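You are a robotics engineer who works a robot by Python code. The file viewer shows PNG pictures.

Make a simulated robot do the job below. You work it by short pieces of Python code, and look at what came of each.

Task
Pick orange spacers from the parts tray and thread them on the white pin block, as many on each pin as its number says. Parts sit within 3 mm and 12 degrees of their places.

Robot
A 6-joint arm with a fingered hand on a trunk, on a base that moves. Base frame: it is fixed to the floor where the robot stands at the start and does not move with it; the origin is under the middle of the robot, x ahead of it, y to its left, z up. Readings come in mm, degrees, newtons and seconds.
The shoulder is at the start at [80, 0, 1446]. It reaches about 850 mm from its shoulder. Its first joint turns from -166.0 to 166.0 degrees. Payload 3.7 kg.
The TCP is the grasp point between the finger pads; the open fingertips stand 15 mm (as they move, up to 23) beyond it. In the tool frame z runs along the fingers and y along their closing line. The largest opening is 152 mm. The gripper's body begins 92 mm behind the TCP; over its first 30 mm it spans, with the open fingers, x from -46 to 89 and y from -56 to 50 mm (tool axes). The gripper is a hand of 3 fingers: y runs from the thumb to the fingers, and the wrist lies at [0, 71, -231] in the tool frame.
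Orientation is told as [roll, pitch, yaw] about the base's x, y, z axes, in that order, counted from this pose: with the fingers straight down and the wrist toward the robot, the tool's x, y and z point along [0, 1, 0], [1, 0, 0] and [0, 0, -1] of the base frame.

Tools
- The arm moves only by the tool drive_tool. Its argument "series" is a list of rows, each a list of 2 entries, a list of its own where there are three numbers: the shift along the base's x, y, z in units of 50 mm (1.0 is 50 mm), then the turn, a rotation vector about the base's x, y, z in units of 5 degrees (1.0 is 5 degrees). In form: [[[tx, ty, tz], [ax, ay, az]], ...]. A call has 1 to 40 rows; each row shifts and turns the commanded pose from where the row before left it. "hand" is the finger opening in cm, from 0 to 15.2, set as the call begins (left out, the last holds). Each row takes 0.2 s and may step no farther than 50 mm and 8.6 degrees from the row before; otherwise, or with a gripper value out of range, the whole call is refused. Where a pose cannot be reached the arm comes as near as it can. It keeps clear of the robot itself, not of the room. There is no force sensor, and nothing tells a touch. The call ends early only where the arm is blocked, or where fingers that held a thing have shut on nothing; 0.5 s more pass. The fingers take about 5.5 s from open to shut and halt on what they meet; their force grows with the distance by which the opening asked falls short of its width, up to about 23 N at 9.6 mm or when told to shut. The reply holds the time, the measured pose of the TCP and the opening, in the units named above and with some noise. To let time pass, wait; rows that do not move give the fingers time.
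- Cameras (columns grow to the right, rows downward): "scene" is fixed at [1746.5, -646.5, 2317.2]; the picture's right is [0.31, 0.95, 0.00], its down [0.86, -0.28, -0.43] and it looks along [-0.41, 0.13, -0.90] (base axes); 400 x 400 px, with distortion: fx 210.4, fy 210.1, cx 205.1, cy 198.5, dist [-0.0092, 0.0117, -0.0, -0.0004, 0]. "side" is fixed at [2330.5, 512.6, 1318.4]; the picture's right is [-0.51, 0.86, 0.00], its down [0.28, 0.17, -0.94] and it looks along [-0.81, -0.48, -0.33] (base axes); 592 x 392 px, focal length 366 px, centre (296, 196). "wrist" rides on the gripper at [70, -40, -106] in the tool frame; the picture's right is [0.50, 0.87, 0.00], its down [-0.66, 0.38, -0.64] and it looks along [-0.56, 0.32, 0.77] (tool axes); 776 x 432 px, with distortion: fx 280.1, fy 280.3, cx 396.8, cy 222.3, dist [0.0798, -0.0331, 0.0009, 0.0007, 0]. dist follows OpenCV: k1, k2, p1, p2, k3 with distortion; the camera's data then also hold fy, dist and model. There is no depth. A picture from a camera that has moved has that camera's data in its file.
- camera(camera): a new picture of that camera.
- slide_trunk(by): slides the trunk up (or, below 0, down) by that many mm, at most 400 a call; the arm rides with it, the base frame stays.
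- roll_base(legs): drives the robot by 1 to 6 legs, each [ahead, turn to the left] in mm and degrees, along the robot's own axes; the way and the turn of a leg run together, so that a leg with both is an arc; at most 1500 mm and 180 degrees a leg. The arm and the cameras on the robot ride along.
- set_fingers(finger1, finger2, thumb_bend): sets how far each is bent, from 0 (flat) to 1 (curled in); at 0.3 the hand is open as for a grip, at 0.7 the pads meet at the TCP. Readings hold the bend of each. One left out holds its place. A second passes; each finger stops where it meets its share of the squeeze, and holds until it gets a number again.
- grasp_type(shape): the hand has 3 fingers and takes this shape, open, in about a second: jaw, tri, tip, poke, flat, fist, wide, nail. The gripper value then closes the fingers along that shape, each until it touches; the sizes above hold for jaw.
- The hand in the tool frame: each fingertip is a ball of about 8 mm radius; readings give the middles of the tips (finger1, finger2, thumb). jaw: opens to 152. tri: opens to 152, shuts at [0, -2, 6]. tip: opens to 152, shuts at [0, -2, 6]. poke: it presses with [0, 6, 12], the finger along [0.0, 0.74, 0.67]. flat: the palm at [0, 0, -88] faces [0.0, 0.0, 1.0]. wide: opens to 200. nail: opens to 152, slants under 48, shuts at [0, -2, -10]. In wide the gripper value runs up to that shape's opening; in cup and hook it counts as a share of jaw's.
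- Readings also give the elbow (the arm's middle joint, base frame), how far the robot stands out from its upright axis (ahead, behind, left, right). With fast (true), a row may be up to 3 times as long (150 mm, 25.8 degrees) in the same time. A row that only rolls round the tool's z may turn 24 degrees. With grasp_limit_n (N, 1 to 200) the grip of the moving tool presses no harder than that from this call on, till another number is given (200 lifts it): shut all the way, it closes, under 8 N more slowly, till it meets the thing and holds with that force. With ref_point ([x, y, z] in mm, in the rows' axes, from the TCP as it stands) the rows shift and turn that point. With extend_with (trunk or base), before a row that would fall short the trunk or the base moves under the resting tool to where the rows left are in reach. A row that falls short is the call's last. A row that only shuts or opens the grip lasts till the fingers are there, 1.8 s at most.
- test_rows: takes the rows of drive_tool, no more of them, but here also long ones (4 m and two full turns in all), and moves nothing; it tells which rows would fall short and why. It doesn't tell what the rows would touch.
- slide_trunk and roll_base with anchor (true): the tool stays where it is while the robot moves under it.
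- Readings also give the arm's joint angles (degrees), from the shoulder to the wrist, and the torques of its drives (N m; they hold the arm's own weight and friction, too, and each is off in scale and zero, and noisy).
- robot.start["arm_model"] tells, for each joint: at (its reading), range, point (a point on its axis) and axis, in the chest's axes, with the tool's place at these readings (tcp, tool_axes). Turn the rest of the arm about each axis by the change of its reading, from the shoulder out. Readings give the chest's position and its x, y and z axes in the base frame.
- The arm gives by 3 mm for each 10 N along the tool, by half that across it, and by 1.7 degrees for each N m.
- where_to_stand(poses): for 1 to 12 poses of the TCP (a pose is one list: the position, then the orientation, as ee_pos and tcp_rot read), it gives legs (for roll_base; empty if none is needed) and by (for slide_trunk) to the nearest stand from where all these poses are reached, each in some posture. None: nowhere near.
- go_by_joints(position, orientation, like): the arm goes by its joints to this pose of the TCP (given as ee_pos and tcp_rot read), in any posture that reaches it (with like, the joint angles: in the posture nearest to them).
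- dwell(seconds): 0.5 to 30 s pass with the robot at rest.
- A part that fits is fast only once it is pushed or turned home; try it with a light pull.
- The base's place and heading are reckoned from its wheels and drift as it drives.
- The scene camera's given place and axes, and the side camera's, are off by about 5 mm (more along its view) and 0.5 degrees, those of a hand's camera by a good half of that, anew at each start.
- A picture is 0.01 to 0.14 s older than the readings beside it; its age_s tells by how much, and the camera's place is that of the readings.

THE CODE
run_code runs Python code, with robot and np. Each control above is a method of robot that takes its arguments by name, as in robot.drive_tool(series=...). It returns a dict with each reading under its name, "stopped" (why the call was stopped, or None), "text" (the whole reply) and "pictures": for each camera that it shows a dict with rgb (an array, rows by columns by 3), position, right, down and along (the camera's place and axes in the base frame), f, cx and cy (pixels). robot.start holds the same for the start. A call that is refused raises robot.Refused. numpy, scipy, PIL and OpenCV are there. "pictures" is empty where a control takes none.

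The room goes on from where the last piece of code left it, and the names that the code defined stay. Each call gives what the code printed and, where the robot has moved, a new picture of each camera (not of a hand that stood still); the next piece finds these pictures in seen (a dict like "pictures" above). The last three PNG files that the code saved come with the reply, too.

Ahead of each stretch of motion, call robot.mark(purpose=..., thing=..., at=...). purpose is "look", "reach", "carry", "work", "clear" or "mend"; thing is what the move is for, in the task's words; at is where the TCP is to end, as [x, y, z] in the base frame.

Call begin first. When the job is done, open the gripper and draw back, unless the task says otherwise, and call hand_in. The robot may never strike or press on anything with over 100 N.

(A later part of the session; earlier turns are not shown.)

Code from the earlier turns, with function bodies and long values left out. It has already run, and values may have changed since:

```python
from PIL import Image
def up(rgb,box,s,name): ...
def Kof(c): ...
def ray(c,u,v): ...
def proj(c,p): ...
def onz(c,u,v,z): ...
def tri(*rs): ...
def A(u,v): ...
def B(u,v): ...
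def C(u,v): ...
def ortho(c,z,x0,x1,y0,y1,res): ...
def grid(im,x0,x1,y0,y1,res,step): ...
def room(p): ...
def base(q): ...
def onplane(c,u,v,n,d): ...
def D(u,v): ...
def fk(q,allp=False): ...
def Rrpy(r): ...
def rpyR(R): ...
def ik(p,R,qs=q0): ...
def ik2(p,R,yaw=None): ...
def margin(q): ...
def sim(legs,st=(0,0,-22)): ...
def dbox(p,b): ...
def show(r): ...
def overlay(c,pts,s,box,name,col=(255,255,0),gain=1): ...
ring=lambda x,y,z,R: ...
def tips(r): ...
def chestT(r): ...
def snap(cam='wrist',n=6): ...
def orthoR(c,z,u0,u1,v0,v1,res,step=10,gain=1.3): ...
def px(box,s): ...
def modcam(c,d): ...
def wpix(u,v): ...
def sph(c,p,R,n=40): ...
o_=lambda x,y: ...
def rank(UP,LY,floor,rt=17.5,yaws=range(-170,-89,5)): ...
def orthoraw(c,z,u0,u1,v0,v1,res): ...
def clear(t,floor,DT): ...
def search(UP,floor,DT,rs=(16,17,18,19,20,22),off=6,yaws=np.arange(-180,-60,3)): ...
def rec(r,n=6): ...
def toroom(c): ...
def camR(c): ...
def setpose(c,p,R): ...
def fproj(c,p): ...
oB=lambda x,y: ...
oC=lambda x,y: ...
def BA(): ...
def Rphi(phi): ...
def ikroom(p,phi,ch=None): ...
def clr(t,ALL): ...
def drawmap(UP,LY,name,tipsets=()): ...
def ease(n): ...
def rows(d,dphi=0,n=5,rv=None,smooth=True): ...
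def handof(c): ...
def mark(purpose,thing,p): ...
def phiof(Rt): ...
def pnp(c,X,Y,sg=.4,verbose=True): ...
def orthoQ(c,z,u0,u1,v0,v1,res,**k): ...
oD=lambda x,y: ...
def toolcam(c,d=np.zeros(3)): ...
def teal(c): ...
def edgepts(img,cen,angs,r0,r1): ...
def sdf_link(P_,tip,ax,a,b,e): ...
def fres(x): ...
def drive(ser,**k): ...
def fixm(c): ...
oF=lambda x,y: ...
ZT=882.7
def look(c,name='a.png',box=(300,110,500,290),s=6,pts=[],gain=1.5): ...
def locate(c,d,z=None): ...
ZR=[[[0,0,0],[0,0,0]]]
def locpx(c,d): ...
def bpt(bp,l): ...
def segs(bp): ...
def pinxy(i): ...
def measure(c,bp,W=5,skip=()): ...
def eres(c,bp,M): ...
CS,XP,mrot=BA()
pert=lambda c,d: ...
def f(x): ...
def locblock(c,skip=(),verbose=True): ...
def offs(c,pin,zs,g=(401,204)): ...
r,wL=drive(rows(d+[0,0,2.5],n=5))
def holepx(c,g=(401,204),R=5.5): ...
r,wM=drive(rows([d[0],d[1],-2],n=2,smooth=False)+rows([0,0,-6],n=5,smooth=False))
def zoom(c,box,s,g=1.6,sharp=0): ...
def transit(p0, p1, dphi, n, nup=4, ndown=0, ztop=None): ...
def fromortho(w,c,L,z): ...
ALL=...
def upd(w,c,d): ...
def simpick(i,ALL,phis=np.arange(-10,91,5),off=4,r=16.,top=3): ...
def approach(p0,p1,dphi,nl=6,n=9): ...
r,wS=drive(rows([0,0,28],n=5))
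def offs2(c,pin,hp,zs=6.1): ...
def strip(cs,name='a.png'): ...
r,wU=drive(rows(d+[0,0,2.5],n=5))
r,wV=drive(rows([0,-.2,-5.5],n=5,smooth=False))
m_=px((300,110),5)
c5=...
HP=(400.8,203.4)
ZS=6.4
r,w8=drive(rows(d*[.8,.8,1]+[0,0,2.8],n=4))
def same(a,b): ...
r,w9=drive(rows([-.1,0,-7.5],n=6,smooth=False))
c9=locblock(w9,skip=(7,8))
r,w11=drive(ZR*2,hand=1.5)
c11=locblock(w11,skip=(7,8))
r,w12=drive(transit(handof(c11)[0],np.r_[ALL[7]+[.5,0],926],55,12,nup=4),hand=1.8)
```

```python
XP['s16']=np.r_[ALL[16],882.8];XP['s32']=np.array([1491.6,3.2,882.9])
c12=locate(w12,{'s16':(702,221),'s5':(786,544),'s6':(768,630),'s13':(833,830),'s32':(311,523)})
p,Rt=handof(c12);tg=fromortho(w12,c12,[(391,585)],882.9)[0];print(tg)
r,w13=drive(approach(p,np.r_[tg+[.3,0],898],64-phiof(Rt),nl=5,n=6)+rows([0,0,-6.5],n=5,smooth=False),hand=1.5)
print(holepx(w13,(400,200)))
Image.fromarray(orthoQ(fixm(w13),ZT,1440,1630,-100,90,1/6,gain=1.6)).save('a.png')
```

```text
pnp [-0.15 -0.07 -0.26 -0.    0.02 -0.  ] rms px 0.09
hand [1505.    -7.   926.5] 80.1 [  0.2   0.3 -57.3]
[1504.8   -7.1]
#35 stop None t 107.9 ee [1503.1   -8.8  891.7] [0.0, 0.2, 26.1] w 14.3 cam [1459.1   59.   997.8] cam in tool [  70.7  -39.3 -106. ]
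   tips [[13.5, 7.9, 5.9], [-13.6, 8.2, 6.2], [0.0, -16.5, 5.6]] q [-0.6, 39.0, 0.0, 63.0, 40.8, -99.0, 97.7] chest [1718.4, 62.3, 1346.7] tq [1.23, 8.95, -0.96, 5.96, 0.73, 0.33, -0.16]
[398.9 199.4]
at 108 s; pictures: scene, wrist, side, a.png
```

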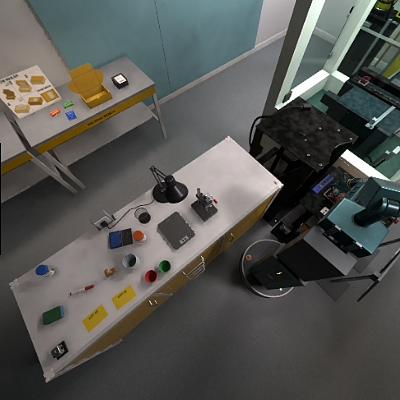

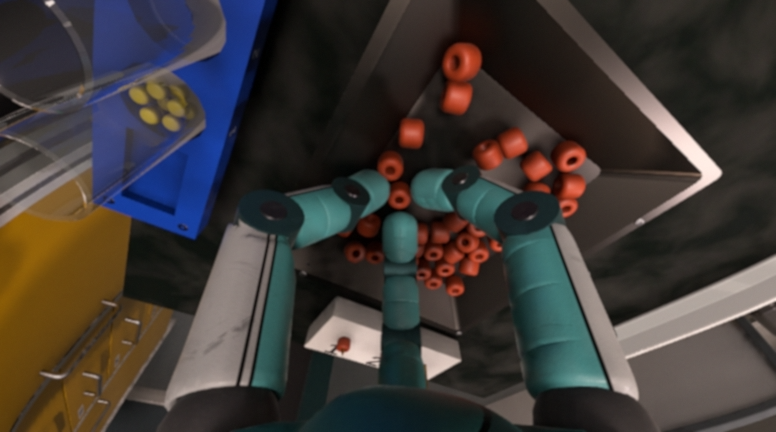

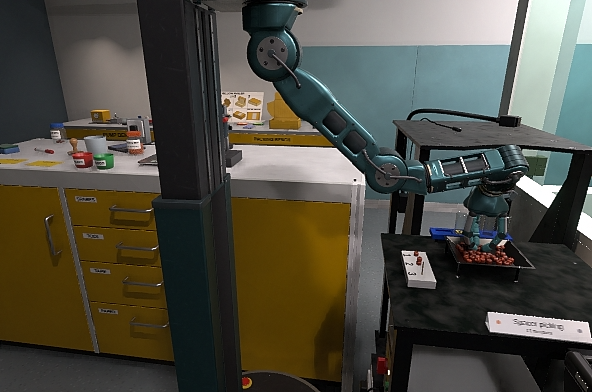

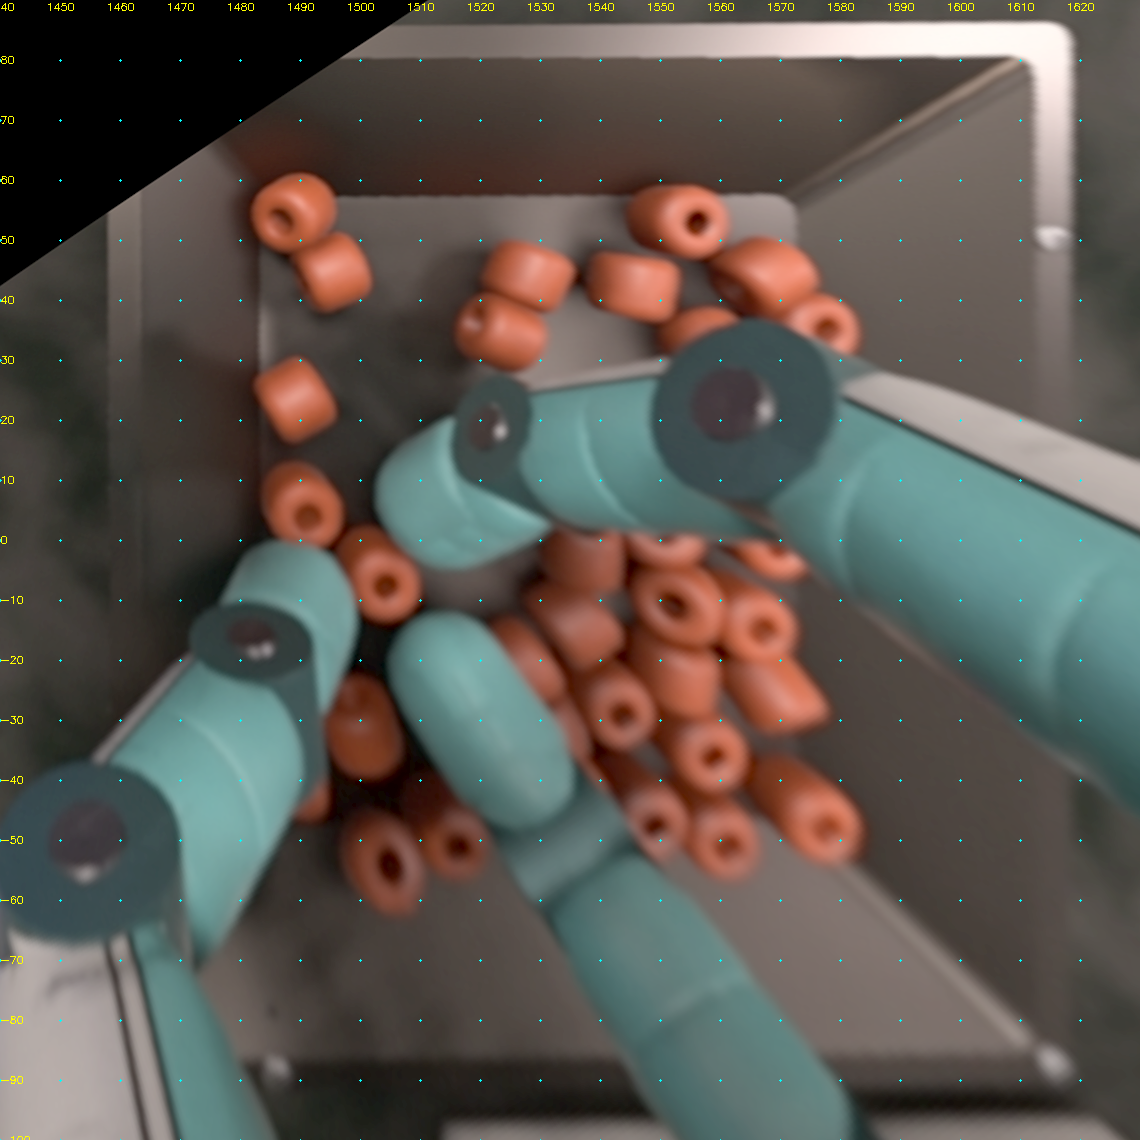

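```python
c13=locate(w13,{'s16':(696,222),'s3':(826,328),'s6':(763,628),'s13':(827,827),'s10':(713,755),'s11':(655,823),'s12':(728,845),'screw':(1053,1061)})
p,Rt=handof(c13);tg=fromortho(w13,c13,[(385,585)],882.9)[0];print(tg)
d=np.r_[tg,888.2]-p;print(d)
r,w14=drive(rows(d,n=3,smooth=False));print(holepx(w14,(400,203)))
r,w15=drive(ZR*3,hand=0,grasp_limit_n=4);print(holepx(w15,(400,203)))
mark('carry','fourth orange spacer to pin 3',[1645,-168,922])
r,w16=drive(rows([0,0,28],n=5));print(holepx(w16,(400,203)))
strip([w14,w15,w16,wS])
```

```text
pnp [ 0.26  0.08  0.4  -0.01  0.02  0.02] rms px 0.26
hand [1504.8   -7.4  892. ] 64.2 [ -0.1   0.4 -57.3]
[1504.5   -7.3]
[-0.3  0.1 -3.8]
#36 stop None t 108.7 ee [1505.    -8.7  889.9] [0.1, 0.2, 26.1] w 14.3 cam [1458.8   59.5  996.9] cam in tool [  71.5  -41.6 -106.7]
   tips [[13.5, 7.9, 5.9], [-13.6, 8.2, 6.2], [0.0, -16.5, 5.6]] q [-0.7, 38.9, 0.0, 62.5, 40.7, -98.5, 97.3] chest [1718.8, 61.8, 1346.8] tq [0.56, 7.18, -0.71, 5.12, 0.7, 0.33, -0.1]
[398.9 202. ]
#37 stop None t 109.9 ee [1504.5   -8.6  889.4] [0.1, 0.2, 26.1] w 10.0 cam [1459.2   59.9  996. ] cam in tool [  71.8  -40.7 -106.3]
   tips [[10.6, 5.5, 5.9], [-10.3, 5.6, 6.5], [0.4, -12.0, 5.9]] q [-0.7, 39.0, 0.0, 62.3, 40.7, -98.4, 97.3] chest [1718.7, 61.9, 1346.7] tq [1.3, 8.15, -0.87, 5.21, 0.64, 0.27, -0.15]
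[400.2 204.4]
#38 stop None t 111.4 ee [1503.1   -8.7  916.1] [0.0, 0.2, 26.1] w 10.0 cam [1459.2   59.5 1020.3] cam in tool [  71.2  -39.2 -104.1]
   tips [[10.6, 5.5, 5.9], [-10.3, 5.6, 6.5], [0.4, -12.0, 5.9]] q [-0.7, 39.5, 0.0, 67.1, 41.4, -102.5, 100.9] chest [1718.4, 62.2, 1346.7] tq [1.27, 9.08, -0.93, 5.78, 0.73, 0.35, -0.17]
[400.2 204.3]
at 111 s; pictures: scene, wrist, side, a.png
```

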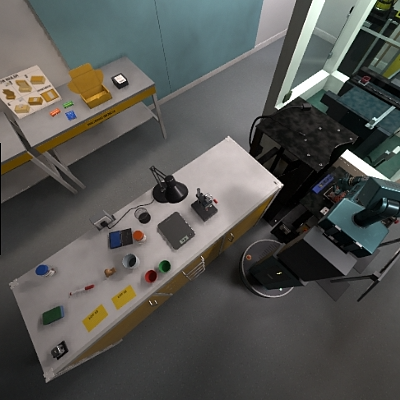

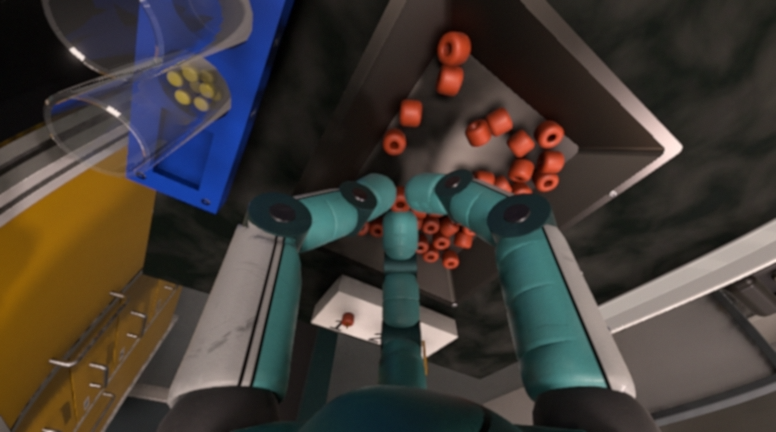

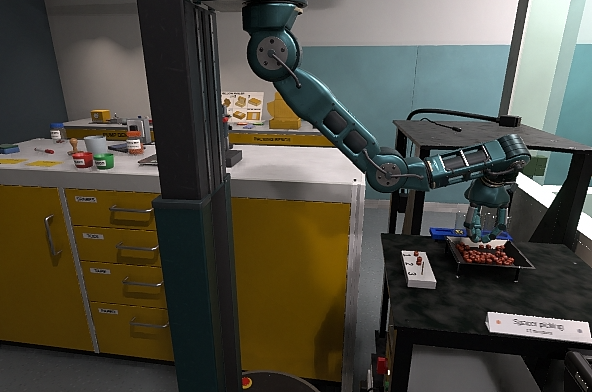

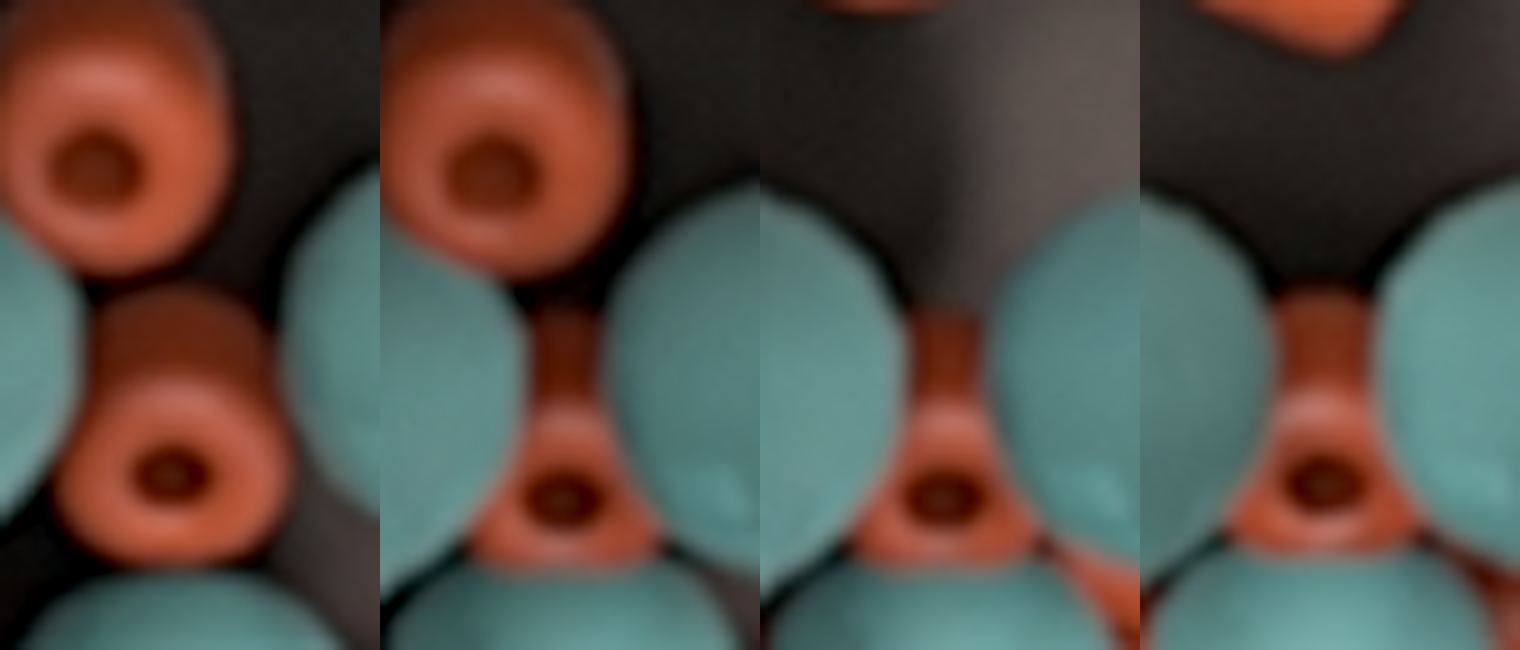

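```python
HP=(400.1,204.3);ZS=6.3;BIAS=np.array([0,1.0,0])
r,w17=drive(transit([1504.5,-7.4,915.8],[1644.8,-167,930],20-64.2,13,nup=4))
c17=locblock(w17,skip=(7,8));d=offs2(c17,2,HP,ZS)
assert np.abs(d[:2]).max()<4
r,w18=drive(rows(d*[.8,.8,1]+[0,0,2.8],n=4))
c18=locblock(w18,skip=(7,8));d=offs2(c18,2,HP,ZS)
strip([w16,w17,w18,wU])
look(c17,'b.png',box=(350,130,450,230),s=8,pts=[pinxy(2),pinxy(2)-[0,0,34]],gain=1.2)
```

```text
#39 stop None t 114.8 ee [1645.7 -167.3  929.7] [0.2, 0.0, -18.1] w 9.1 cam [1659.3  -87.7 1035.1] cam in tool [  70.   -40.9 -105.2]
   tips [[10.6, 5.5, 5.9], [-10.3, 5.6, 6.5], [0.4, -12.0, 5.9]] q [20.0, 8.7, 0.0, 122.6, 38.3, -108.2, 133.5] chest [1718.5, 62.3, 1346.7] tq [1.01, 4.18, -0.87, 5.29, 0.54, 0.6, -0.11]
fit [ 1.92  0.05  0.21 -0.03  0.   -0.13] 128 [-0.05  0.06   nan  0.02 -0.08 -0.43  0.67   nan   nan -0.14]
hand [1647.24 -167.21  929.37] 19.8 [0.24 0.13]
hole now [399.03 203.62] pin tip - spacer bottom [ -2.28   0.24 -10.36]
#40 stop None t 116.1 ee [1643.2 -168.   922.1] [0.0, 0.0, -17.9] w 9.6 cam [1656.   -88.5 1028.3] cam in tool [  69.2  -41.2 -106.2]
   tips [[10.6, 5.5, 5.9], [-11.6, 6.7, 4.5], [0.4, -12.0, 5.9]] q [19.5, 7.9, 0.0, 121.8, 37.7, -106.7, 132.7] chest [1718.4, 62.3, 1346.7] tq [1.56, 3.37, -0.83, 5.4, 0.65, 0.56, -0.14]
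fit [ 1.7   1.17 -0.64  0.   -0.02 -0.07] 122 [-0.03  0.04   nan  0.04 -0.04 -0.47  0.57   nan   nan -0.25]
hand [1644.13 -167.01  921.74] 19.9 [0.36 0.1 ]
hole now [398.46 204.12] pin tip - spacer bottom [ 0.8   0.05 -2.72]
at 116 s; pictures: scene, wrist, side, a.png, b.png
```

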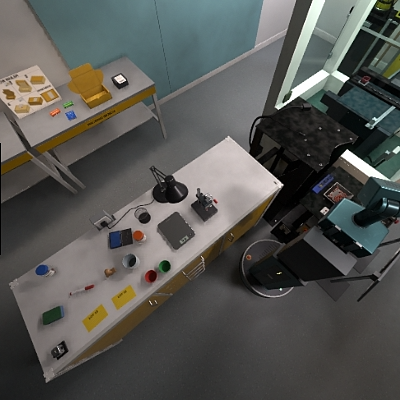

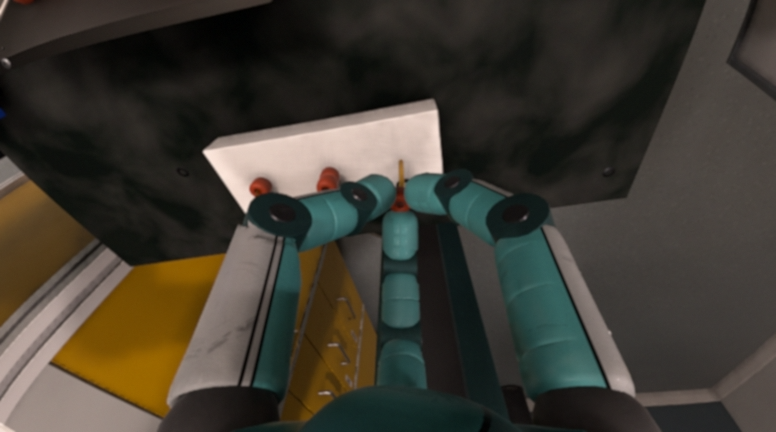

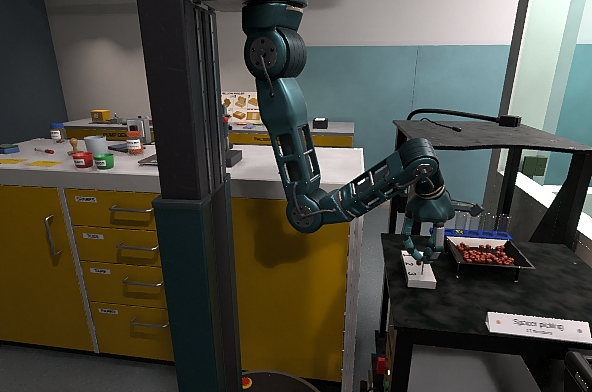

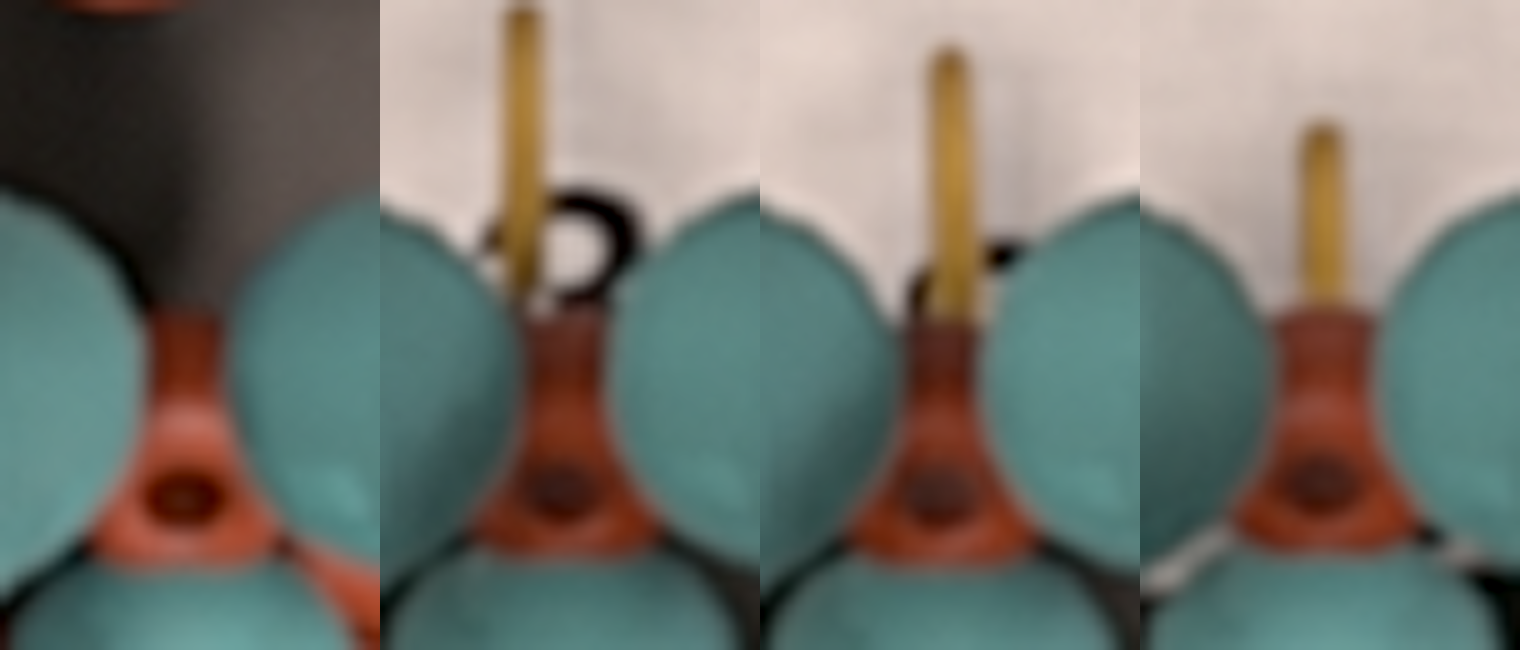

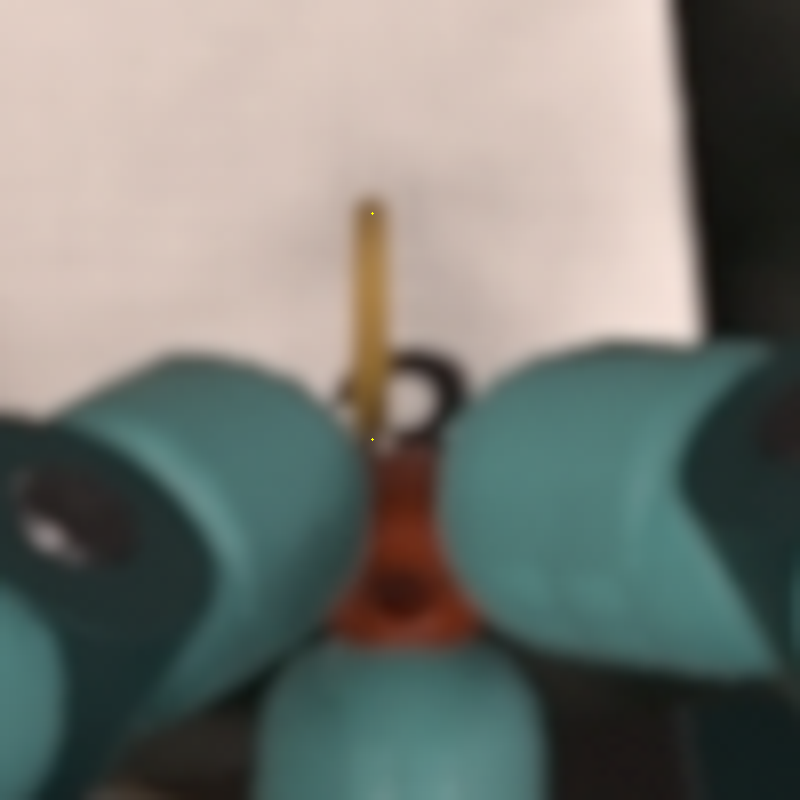

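```python
HP=(399.8,204.2)
mark('work','thread the fourth orange spacer on pin 3',[1645,-167,888.5])
r,w19=drive(rows([.6,0,-1.8],n=2,smooth=False))
c19=locblock(w19,skip=(7,8));d=offs2(c19,2,HP,ZS)
assert np.linalg.norm(d[:2])<.75
r,w20=drive(rows([d[0]*.4,d[1]*.4,-5.5],n=5,smooth=False))
c20=locblock(w20,skip=(7,8));d=offs2(c20,2,HP,ZS);print(same(w19,w20))
strip([w18,w19,w20])
```

```text
#41 stop None t 117.0 ee [1642.7 -168.1  919.4] [0.1, -0.1, -18.1] w 8.6 cam [1657.3  -89.  1026.1] cam in tool [  70.1  -39.6 -106.6]
   tips [[10.6, 5.5, 5.9], [-11.1, 5.9, 4.8], [0.4, -12.0, 5.9]] q [19.7, 7.7, 0.0, 121.7, 37.7, -106.5, 132.4] chest [1718.5, 62.3, 1346.7] tq [1.21, 3.4, -0.98, 5.67, 0.63, 0.5, -0.14]
fit [ 1.36  1.03  0.22 -0.02 -0.01 -0.09] 121 [-0.03  0.06   nan  0.02 -0.02 -0.31  0.66   nan   nan   nan]
hand [1645.08 -167.59  920.33] 19.9 [0.38 0.14]
hole now [398.85 203.69] pin tip - spacer bottom [-0.02  0.53 -1.31]
#42 stop None t 118.5 ee [1643.2 -167.5  915.1] [0.1, -0.1, -18.1] w 8.9 cam [1657.7  -88.7 1020.6] cam in tool [  69.8  -39.5 -105.4]
   tips [[10.7, 6.0, 6.0], [-11.1, 5.9, 4.8], [0.4, -12.0, 5.9]] q [19.7, 7.3, 0.0, 120.8, 37.5, -105.5, 131.6] chest [1718.4, 62.3, 1346.7] tq [1.28, 3.26, -0.91, 5.56, 0.63, 0.53, -0.14]
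fit [ 0.86  1.31  0.31 -0.02 -0.01 -0.08] 123 [-0.03  0.07   nan  0.02 -0.06 -0.42  0.43   nan   nan   nan]
hand [1645.1  -166.94  914.84] 19.9 [0.46 0.19]
hole now [399.32 203.63] pin tip - spacer bottom [-0.06 -0.13  4.18]
0.020489402115345
at 118 s; pictures: scene, wrist, side, a.png
```

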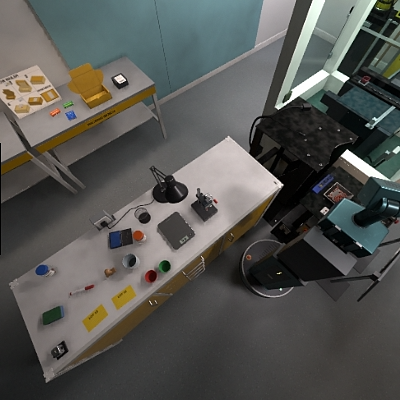

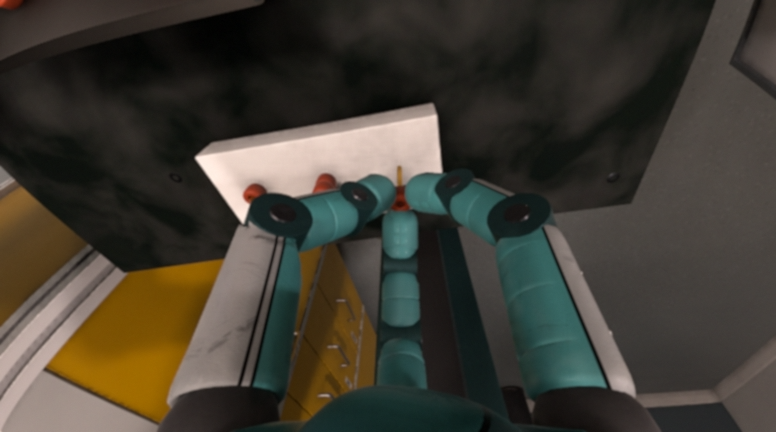

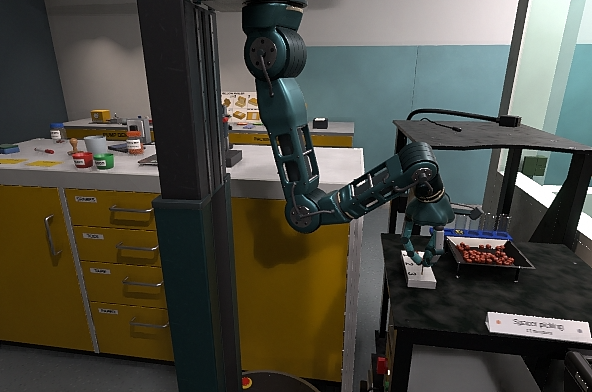

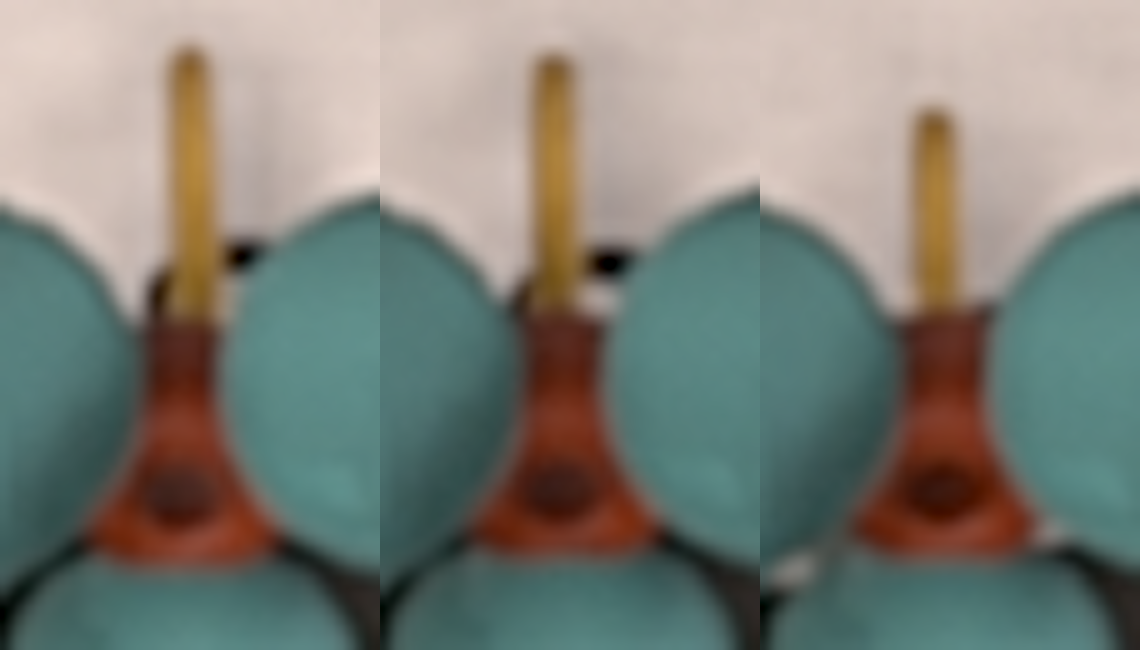

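```python
r,w21=drive(rows([0,0,-24],n=8))
c21=locblock(w21,skip=(7,8));print(same(w20,w21))
mark('clear','fourth orange spacer on pin 3',[1645,-167,932])
r,w22=drive(ZR*2,hand=1.6)
strip([w20,w21,w22])
upd(w13,c13,{32:(308,515),9:(623,713),14:(459,846),35:(528,660),36:(575,628),37:(555,730),33:(364,725),29:(677,605),30:(675,675)})
ALL[32]=fromortho(w13,c13,[(308,515)],882.9)[0];ALL[7]=(9000,300);ALL[38]=(1538,-46)
for i in (4,5,6,9,10,3,16,11,14): simpick(i,ALL,top=2,off=4,r=15.5)
drawmap(ALL[:17],ALL[17:],'b.png')
```

```text
#43 stop None t 120.6 ee [1642.8 -166.9  889.8] [0.1, -0.2, -18.1] w 9.1 cam [1657.6  -87.7  995.6] cam in tool [  70.2  -39.3 -105.8]
   tips [[10.6, 6.5, 5.3], [-11.1, 5.9, 4.8], [0.4, -12.0, 5.9]] q [19.6, 5.4, 0.0, 117.4, 36.7, -101.2, 128.3] chest [1718.4, 62.3, 1346.7] tq [1.38, 3.15, -0.84, 6.1, 0.65, 0.51, -0.15]
fit [ 0.7   0.71  1.15 -0.05 -0.18 -0.  ] 133 [ 0.01  0.03  0.21  0.06 -0.14 -0.33  0.39   nan   nan   nan]
hand [1645.16 -166.59  890.68] 19.9 [0.57 0.17]
0.03243929520249367
#44 stop None t 121.8 ee [1642.9 -166.8  890. ] [0.1, -0.1, -18.1] w 14.8 cam [1657.6  -87.8  995.8] cam in tool [  70.1  -39.4 -105.7]
   tips [[14.1, 8.0, 6.1], [-13.2, 7.8, 6.6], [0.1, -16.3, 5.9]] q [19.6, 5.4, 0.0, 117.4, 36.7, -101.2, 128.3] chest [1718.4, 62.3, 1346.7] tq [1.22, 3.42, -0.83, 5.85, 0.65, 0.48, -0.14]
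32 [1492.9    2.4] [ 0.2 12.5] | 9 [1544.1  -28.8] [0.3 0. ] | 14 [1516.7  -50.8] [-0.4 -2.8] | 35 [1530.8  -22.7] [ 5.7 -6.2] | 36 [1538.9  -17.2] [ 1.1 -1. ] | 37 [1535.4  -34.8] [ 5.6 -5.4] | 33 [1502.4  -33.8] [ 2.8 -9.2] | 29 [1556.6  -13.3] [ 1.  -0.8] | 30 [1556.2  -25.4] [ 1.  -0.3] | 
4 [1574.1   20.6] start [ 3.  2. 55.] cost 86 angle 30 disp 36 max 9.7 wall 1.6 target moves [0. 0.]
4 [1574.1   20.6] start [ 2.  1. 50.] cost 86 angle 31 disp 32 max 8.1 wall 0.6 target moves [0. 0.]
5 [1570.9   -0.7] start [ 4.  4. 50.] cost 45 angle 45 disp 38 max 10.5 wall 3.8 target moves [0. 0.]
5 [1570.9   -0.7] start [ 4.  3. 50.] cost 51 angle 42 disp 37 max 10.5 wall 3.8 target moves [ 0. -0.]
6 [1567.7  -14.8] start [-4.  3. 90.] cost 83 angle 36 disp 49 max 9.0 wall 4.6 target moves [-0.9  1.5]
6 [1567.7  -14.8] start [-4.  4. 90.] cost 87 angle 36 disp 52 max 8.6 wall 5.7 target moves [-2.1  0.4]
9 [1544.1  -28.8] start [-2.  1. 70.] cost 100 angle 35 disp 66 max 9.2 wall 16.7 target moves [1.2 1.7]
9 [1544.1  -28.8] start [-1.  1. 70.] cost 108 angle 31 disp 65 max 9.0 wall 16.6 target moves [1.2 1.6]
10 [1559.5  -36. ] start [ 0. -1. 75.] cost 94 angle 36 disp 65 max 9.0 wall 7.9 target moves [ 0.5 -0.8]
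10 [1559.5  -36. ] start [ 0. -1. 70.] cost 96 angle 35 disp 68 max 10.2 wall 7.6 target moves [ 0.1 -0.2]
3 [1578.3   35.1] start [-1.  4. 55.] cost 81 angle 41 disp 26 max 7.8 wall -2.1 target moves [-0.5  0.9]
3 [1578.3   35.1] start [ 1.  4. 60.] cost 85 angle 35 disp 23 max 10.3 wall -1.5 target moves [ 0.1 -0.1]
16 [1556.8   53.2] start [ 2.  3. 30.] cost 71 angle 45 disp 18 max 7.3 wall -3.4 target moves [0. 0.]
16 [1556.8   53.2] start [ 3.  3. 25.] cost 76 angle 46 disp 15 max 6.0 wall -4.6 target moves [-0.   0.1]
11 [1549.7  -47.5] start [-1. -4. 85.] cost 107 angle 42 disp 50 max 6.8 wall -2.3 target moves [ 0.4 -1.5]
11 [1549.7  -47.5] start [-2. -4. 85.] cost 111 angle 40 disp 51 max 6.8 wall -2.2 target moves [ 0.6 -1.4]
14 [1516.7  -50.8] start [-4.  0. 90.] cost 58 angle 46 disp 18 max 7.9 wall -1.3 target moves [1.4 1.7]
14 [1516.7  -50.8] start [ 3. -3. 90.] cost 60 angle 50 disp 11 max 6.3 wall -3.0 target moves [0.9 0. ]
at 122 s; pictures: scene, wrist, side, a.png, b.png
```

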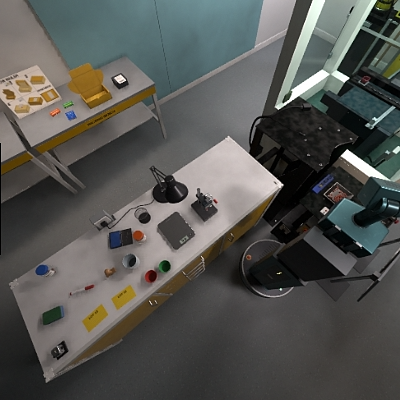

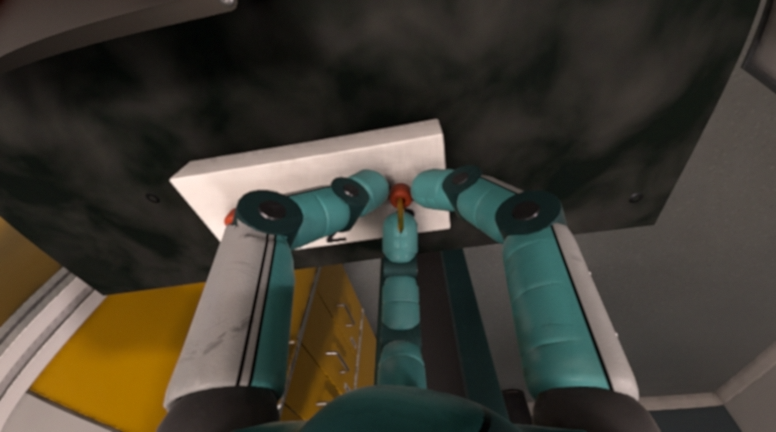

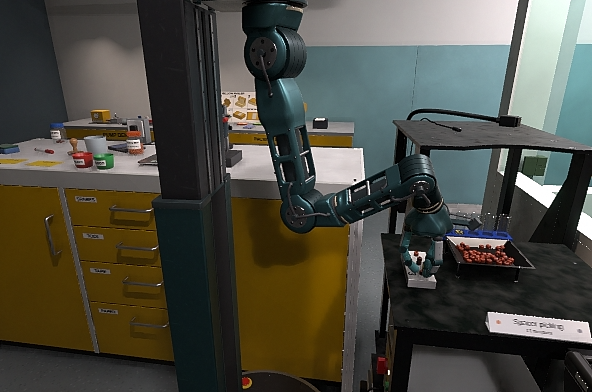

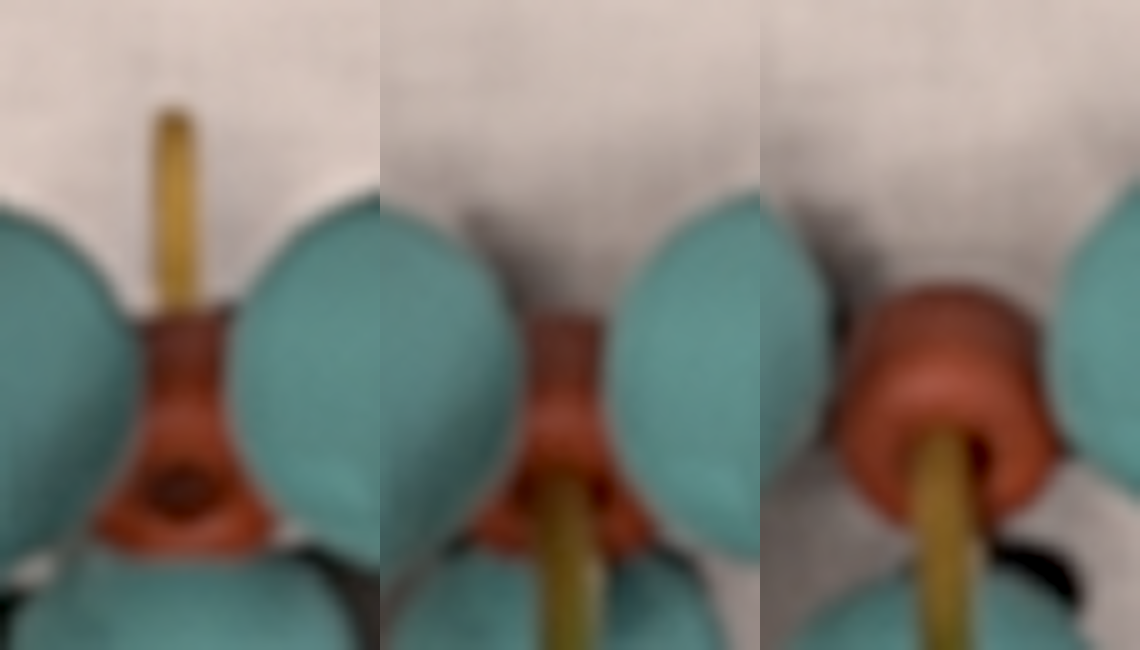

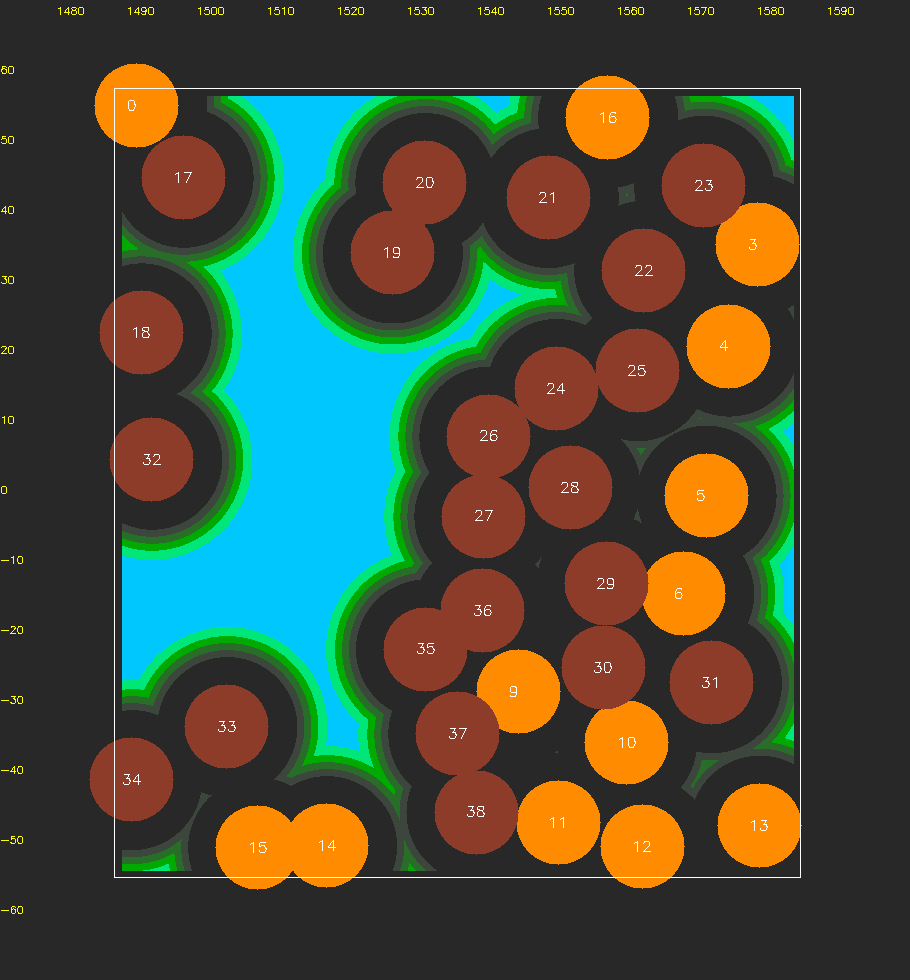

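```python
mark('reach','fifth orange spacer in the parts tray',np.r_[ALL[5],889])
p=handof(c21)[0]
r,w23=drive(transit(p,np.r_[ALL[5]+[3,3.5],918],30,11,nup=7,ndown=4,ztop=932))
Image.fromarray(orthoQ(fixm(w23),ZT,1440,1630,-100,90,1/6,gain=1.6)).save('a.png')
```

```text
#45 stop None t 125.7 ee [1572.4    1.3  918.6] [-0.1, 0.1, 11.7] w 15.3 cam [1545.2   77.2 1023.3] cam in tool [  69.6  -40.5 -104.8]
   tips [[14.1, 8.0, 6.1], [-14.7, 8.0, 5.8], [0.1, -16.3, 5.9]] q [6.9, 38.1, 0.0, 70.5, 40.5, -99.9, 107.4] chest [1718.4, 62.3, 1346.7] tq [1.44, 8.75, -0.81, 6.55, 0.8, 0.32, -0.17]
at 126 s; pictures: scene, wrist, side, a.png
```

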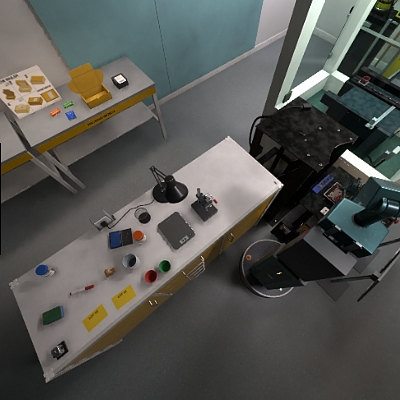

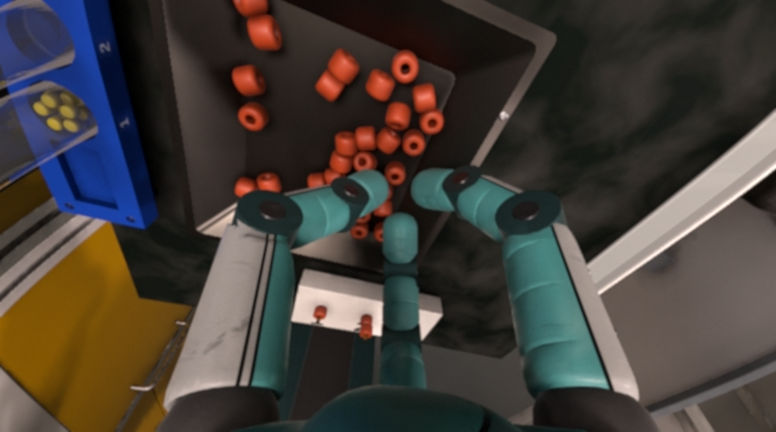

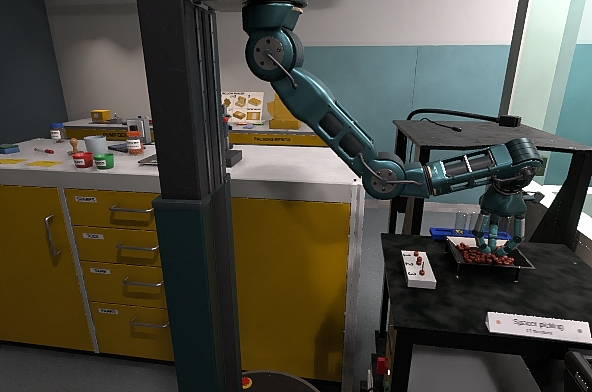

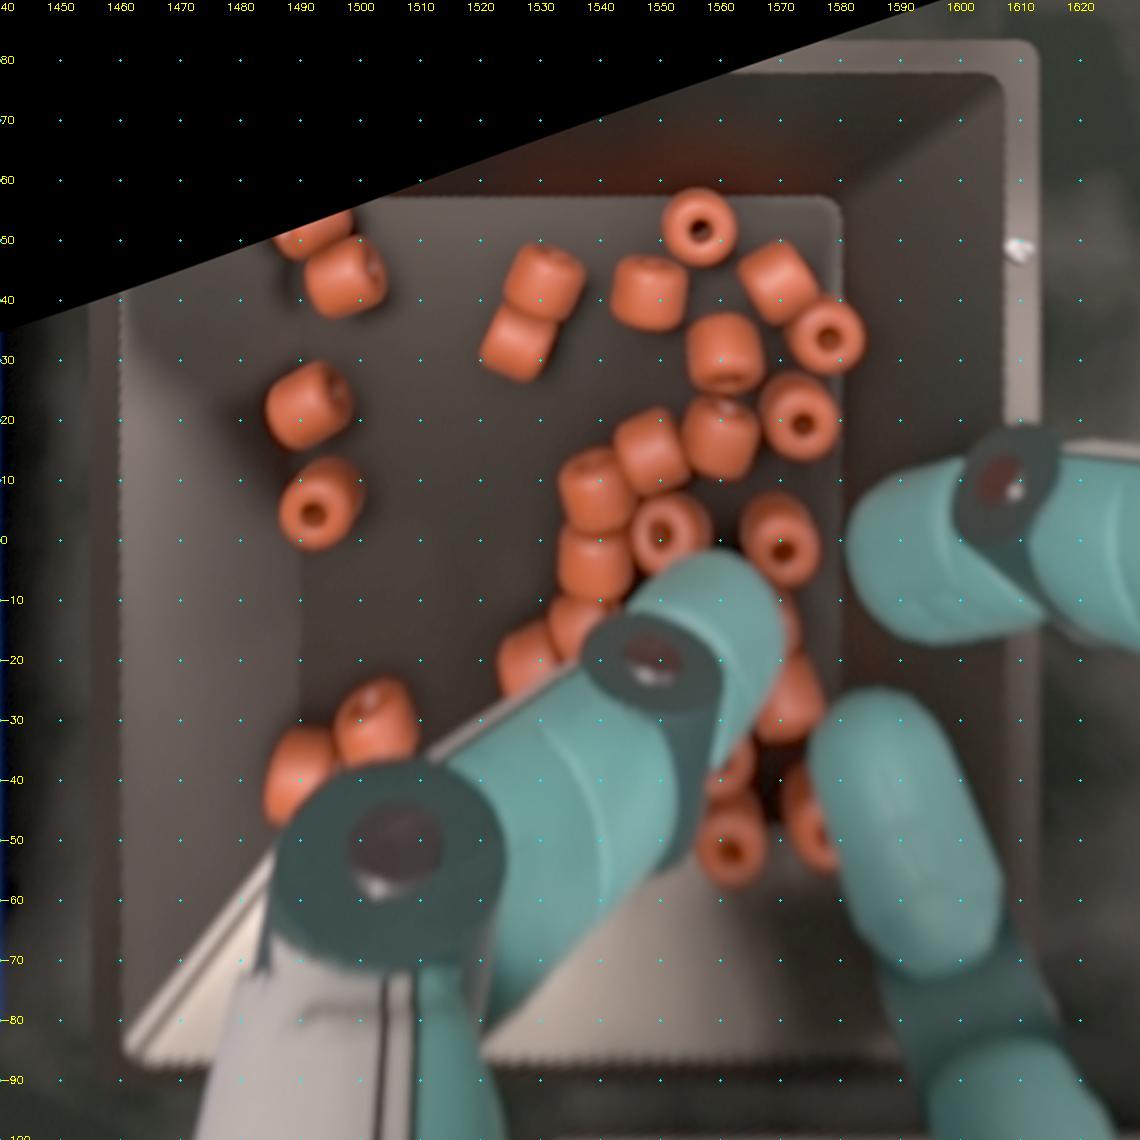

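```python
c23=locate(w23,{'s16':(701,230),'s3':(828,338),'s4':(803,424),'s5':(783,550),'s12':(731,852)})
p,Rt=handof(c23);print(fromortho(w23,c23,[(313,513)],882.9))
r,w24=drive(approach(p,[1575.2,3.2,899.5],0,nl=3,n=5)+rows([0,0,-5],n=6,smooth=False))
Image.fromarray(orthoQ(fixm(w24),ZT,1440,1630,-100,90,1/6,gain=1.6)).save('a.png')
```

```text
pnp [-0.3   1.46  1.03 -0.   -0.    0.06] rms px 0.15
hand [1572.2    2.4  918.5] 49.7 [  0.    0.1 -57.3]
[[1491.9    6.1]]
#46 stop None t 128.1 ee [1575.6    3.4  895.1] [-0.1, 0.1, 11.7] w 15.3 cam [1548.8   78.4  999.3] cam in tool [  68.8  -40.  -104.3]
   tips [[14.1, 8.0, 6.1], [-14.7, 8.0, 5.8], [0.1, -16.3, 5.9]] q [7.3, 37.6, 0.0, 66.2, 40.1, -96.4, 104.0] chest [1718.4, 62.3, 1346.7] tq [1.19, 9.15, -0.94, 5.96, 0.73, 0.37, -0.17]
at 128 s; pictures: scene, wrist, side, a.png
```

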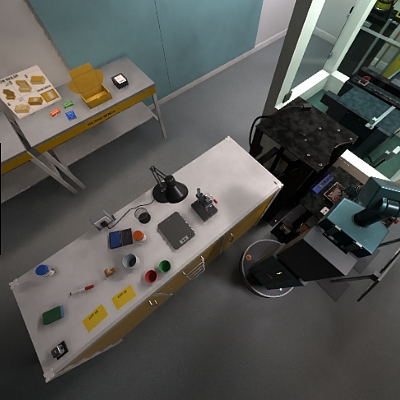

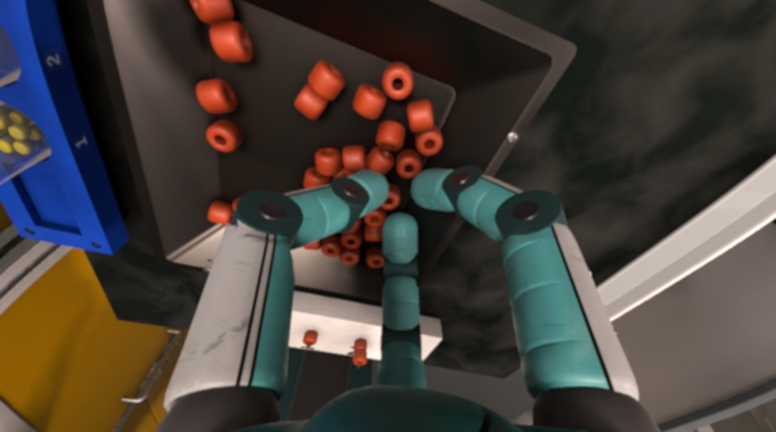

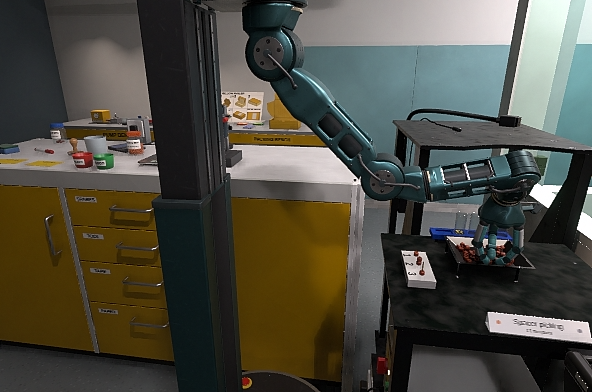

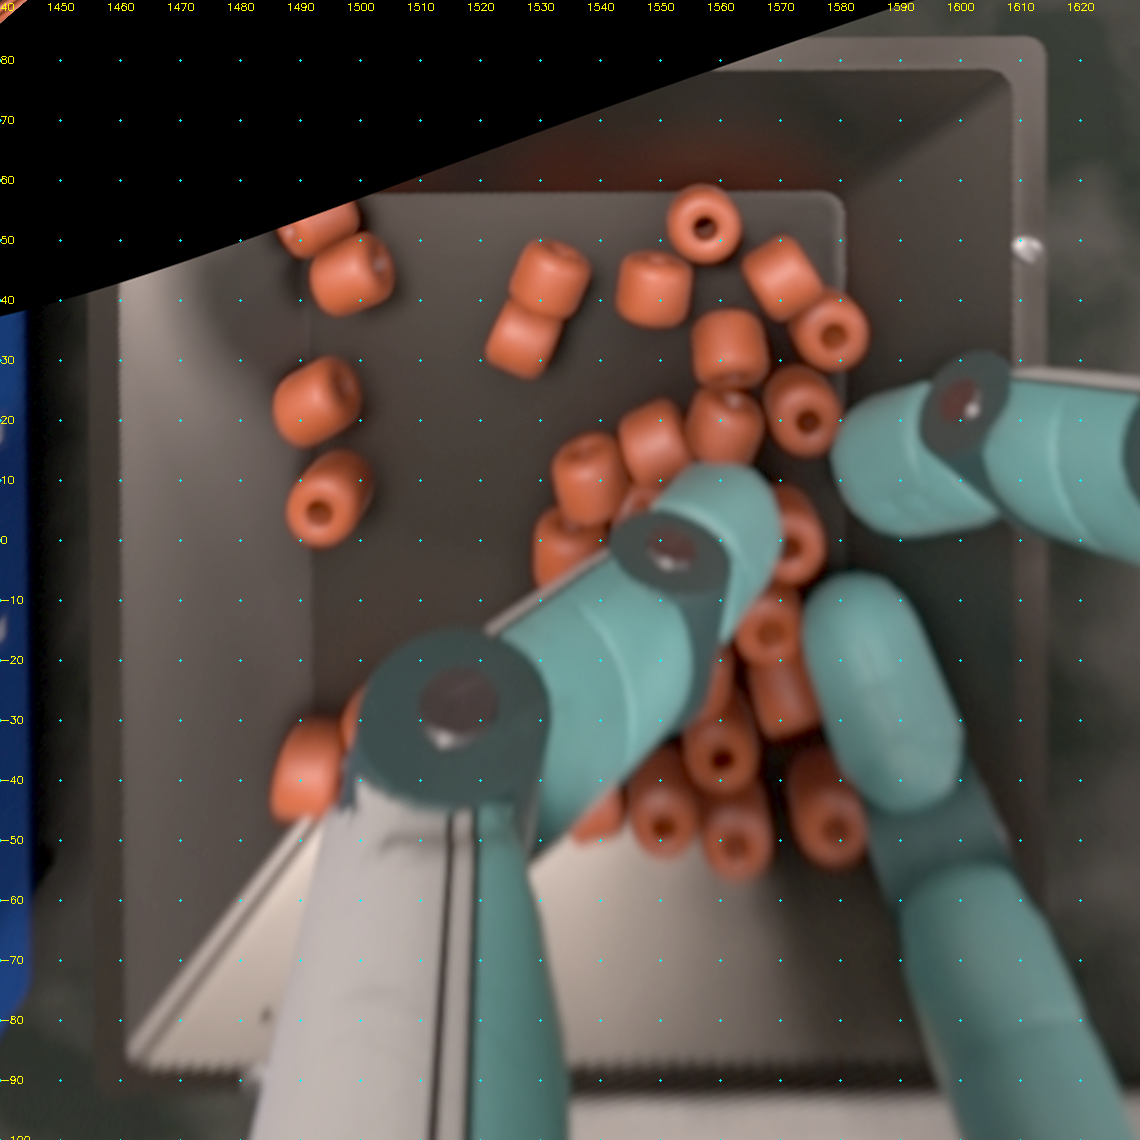

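```python
c24=locate(w24,{'s16':(705,227),'s3':(833,335),'s12':(735,846),'s11':(663,826),'s13':(836,829),'s10':(721,759)})
p,Rt=handof(c24)
r,w25=drive(rows(np.array([1570.9,-.7,891])-p,2,n=8,smooth=False))
Image.fromarray(orthoQ(fixm(w25),ZT,1440,1630,-100,90,1/6,gain=1.6)).save('a.png')
```

```text
pnp [-0.98  1.15  1.12 -0.05  0.02  0.07] rms px 0.25
hand [1575.5    3.6  894.6] 49.8 [  0.1   0.2 -57.3]
#47 stop None t 130.0 ee [1572.1   -2.7  891. ] [-0.1, 0.1, 13.7] w 15.4 cam [1541.8   74.2  997.3] cam in tool [  71.6  -41.3 -106.4]
   tips [[14.1, 8.0, 6.1], [-14.7, 8.0, 5.8], [0.1, -16.3, 5.9]] q [6.9, 37.1, 0.0, 66.6, 40.3, -97.4, 102.6] chest [1718.4, 62.3, 1346.7] tq [1.05, 8.56, -0.86, 6.16, 0.75, 0.39, -0.15]
at 130 s; pictures: scene, wrist, side, a.png
```

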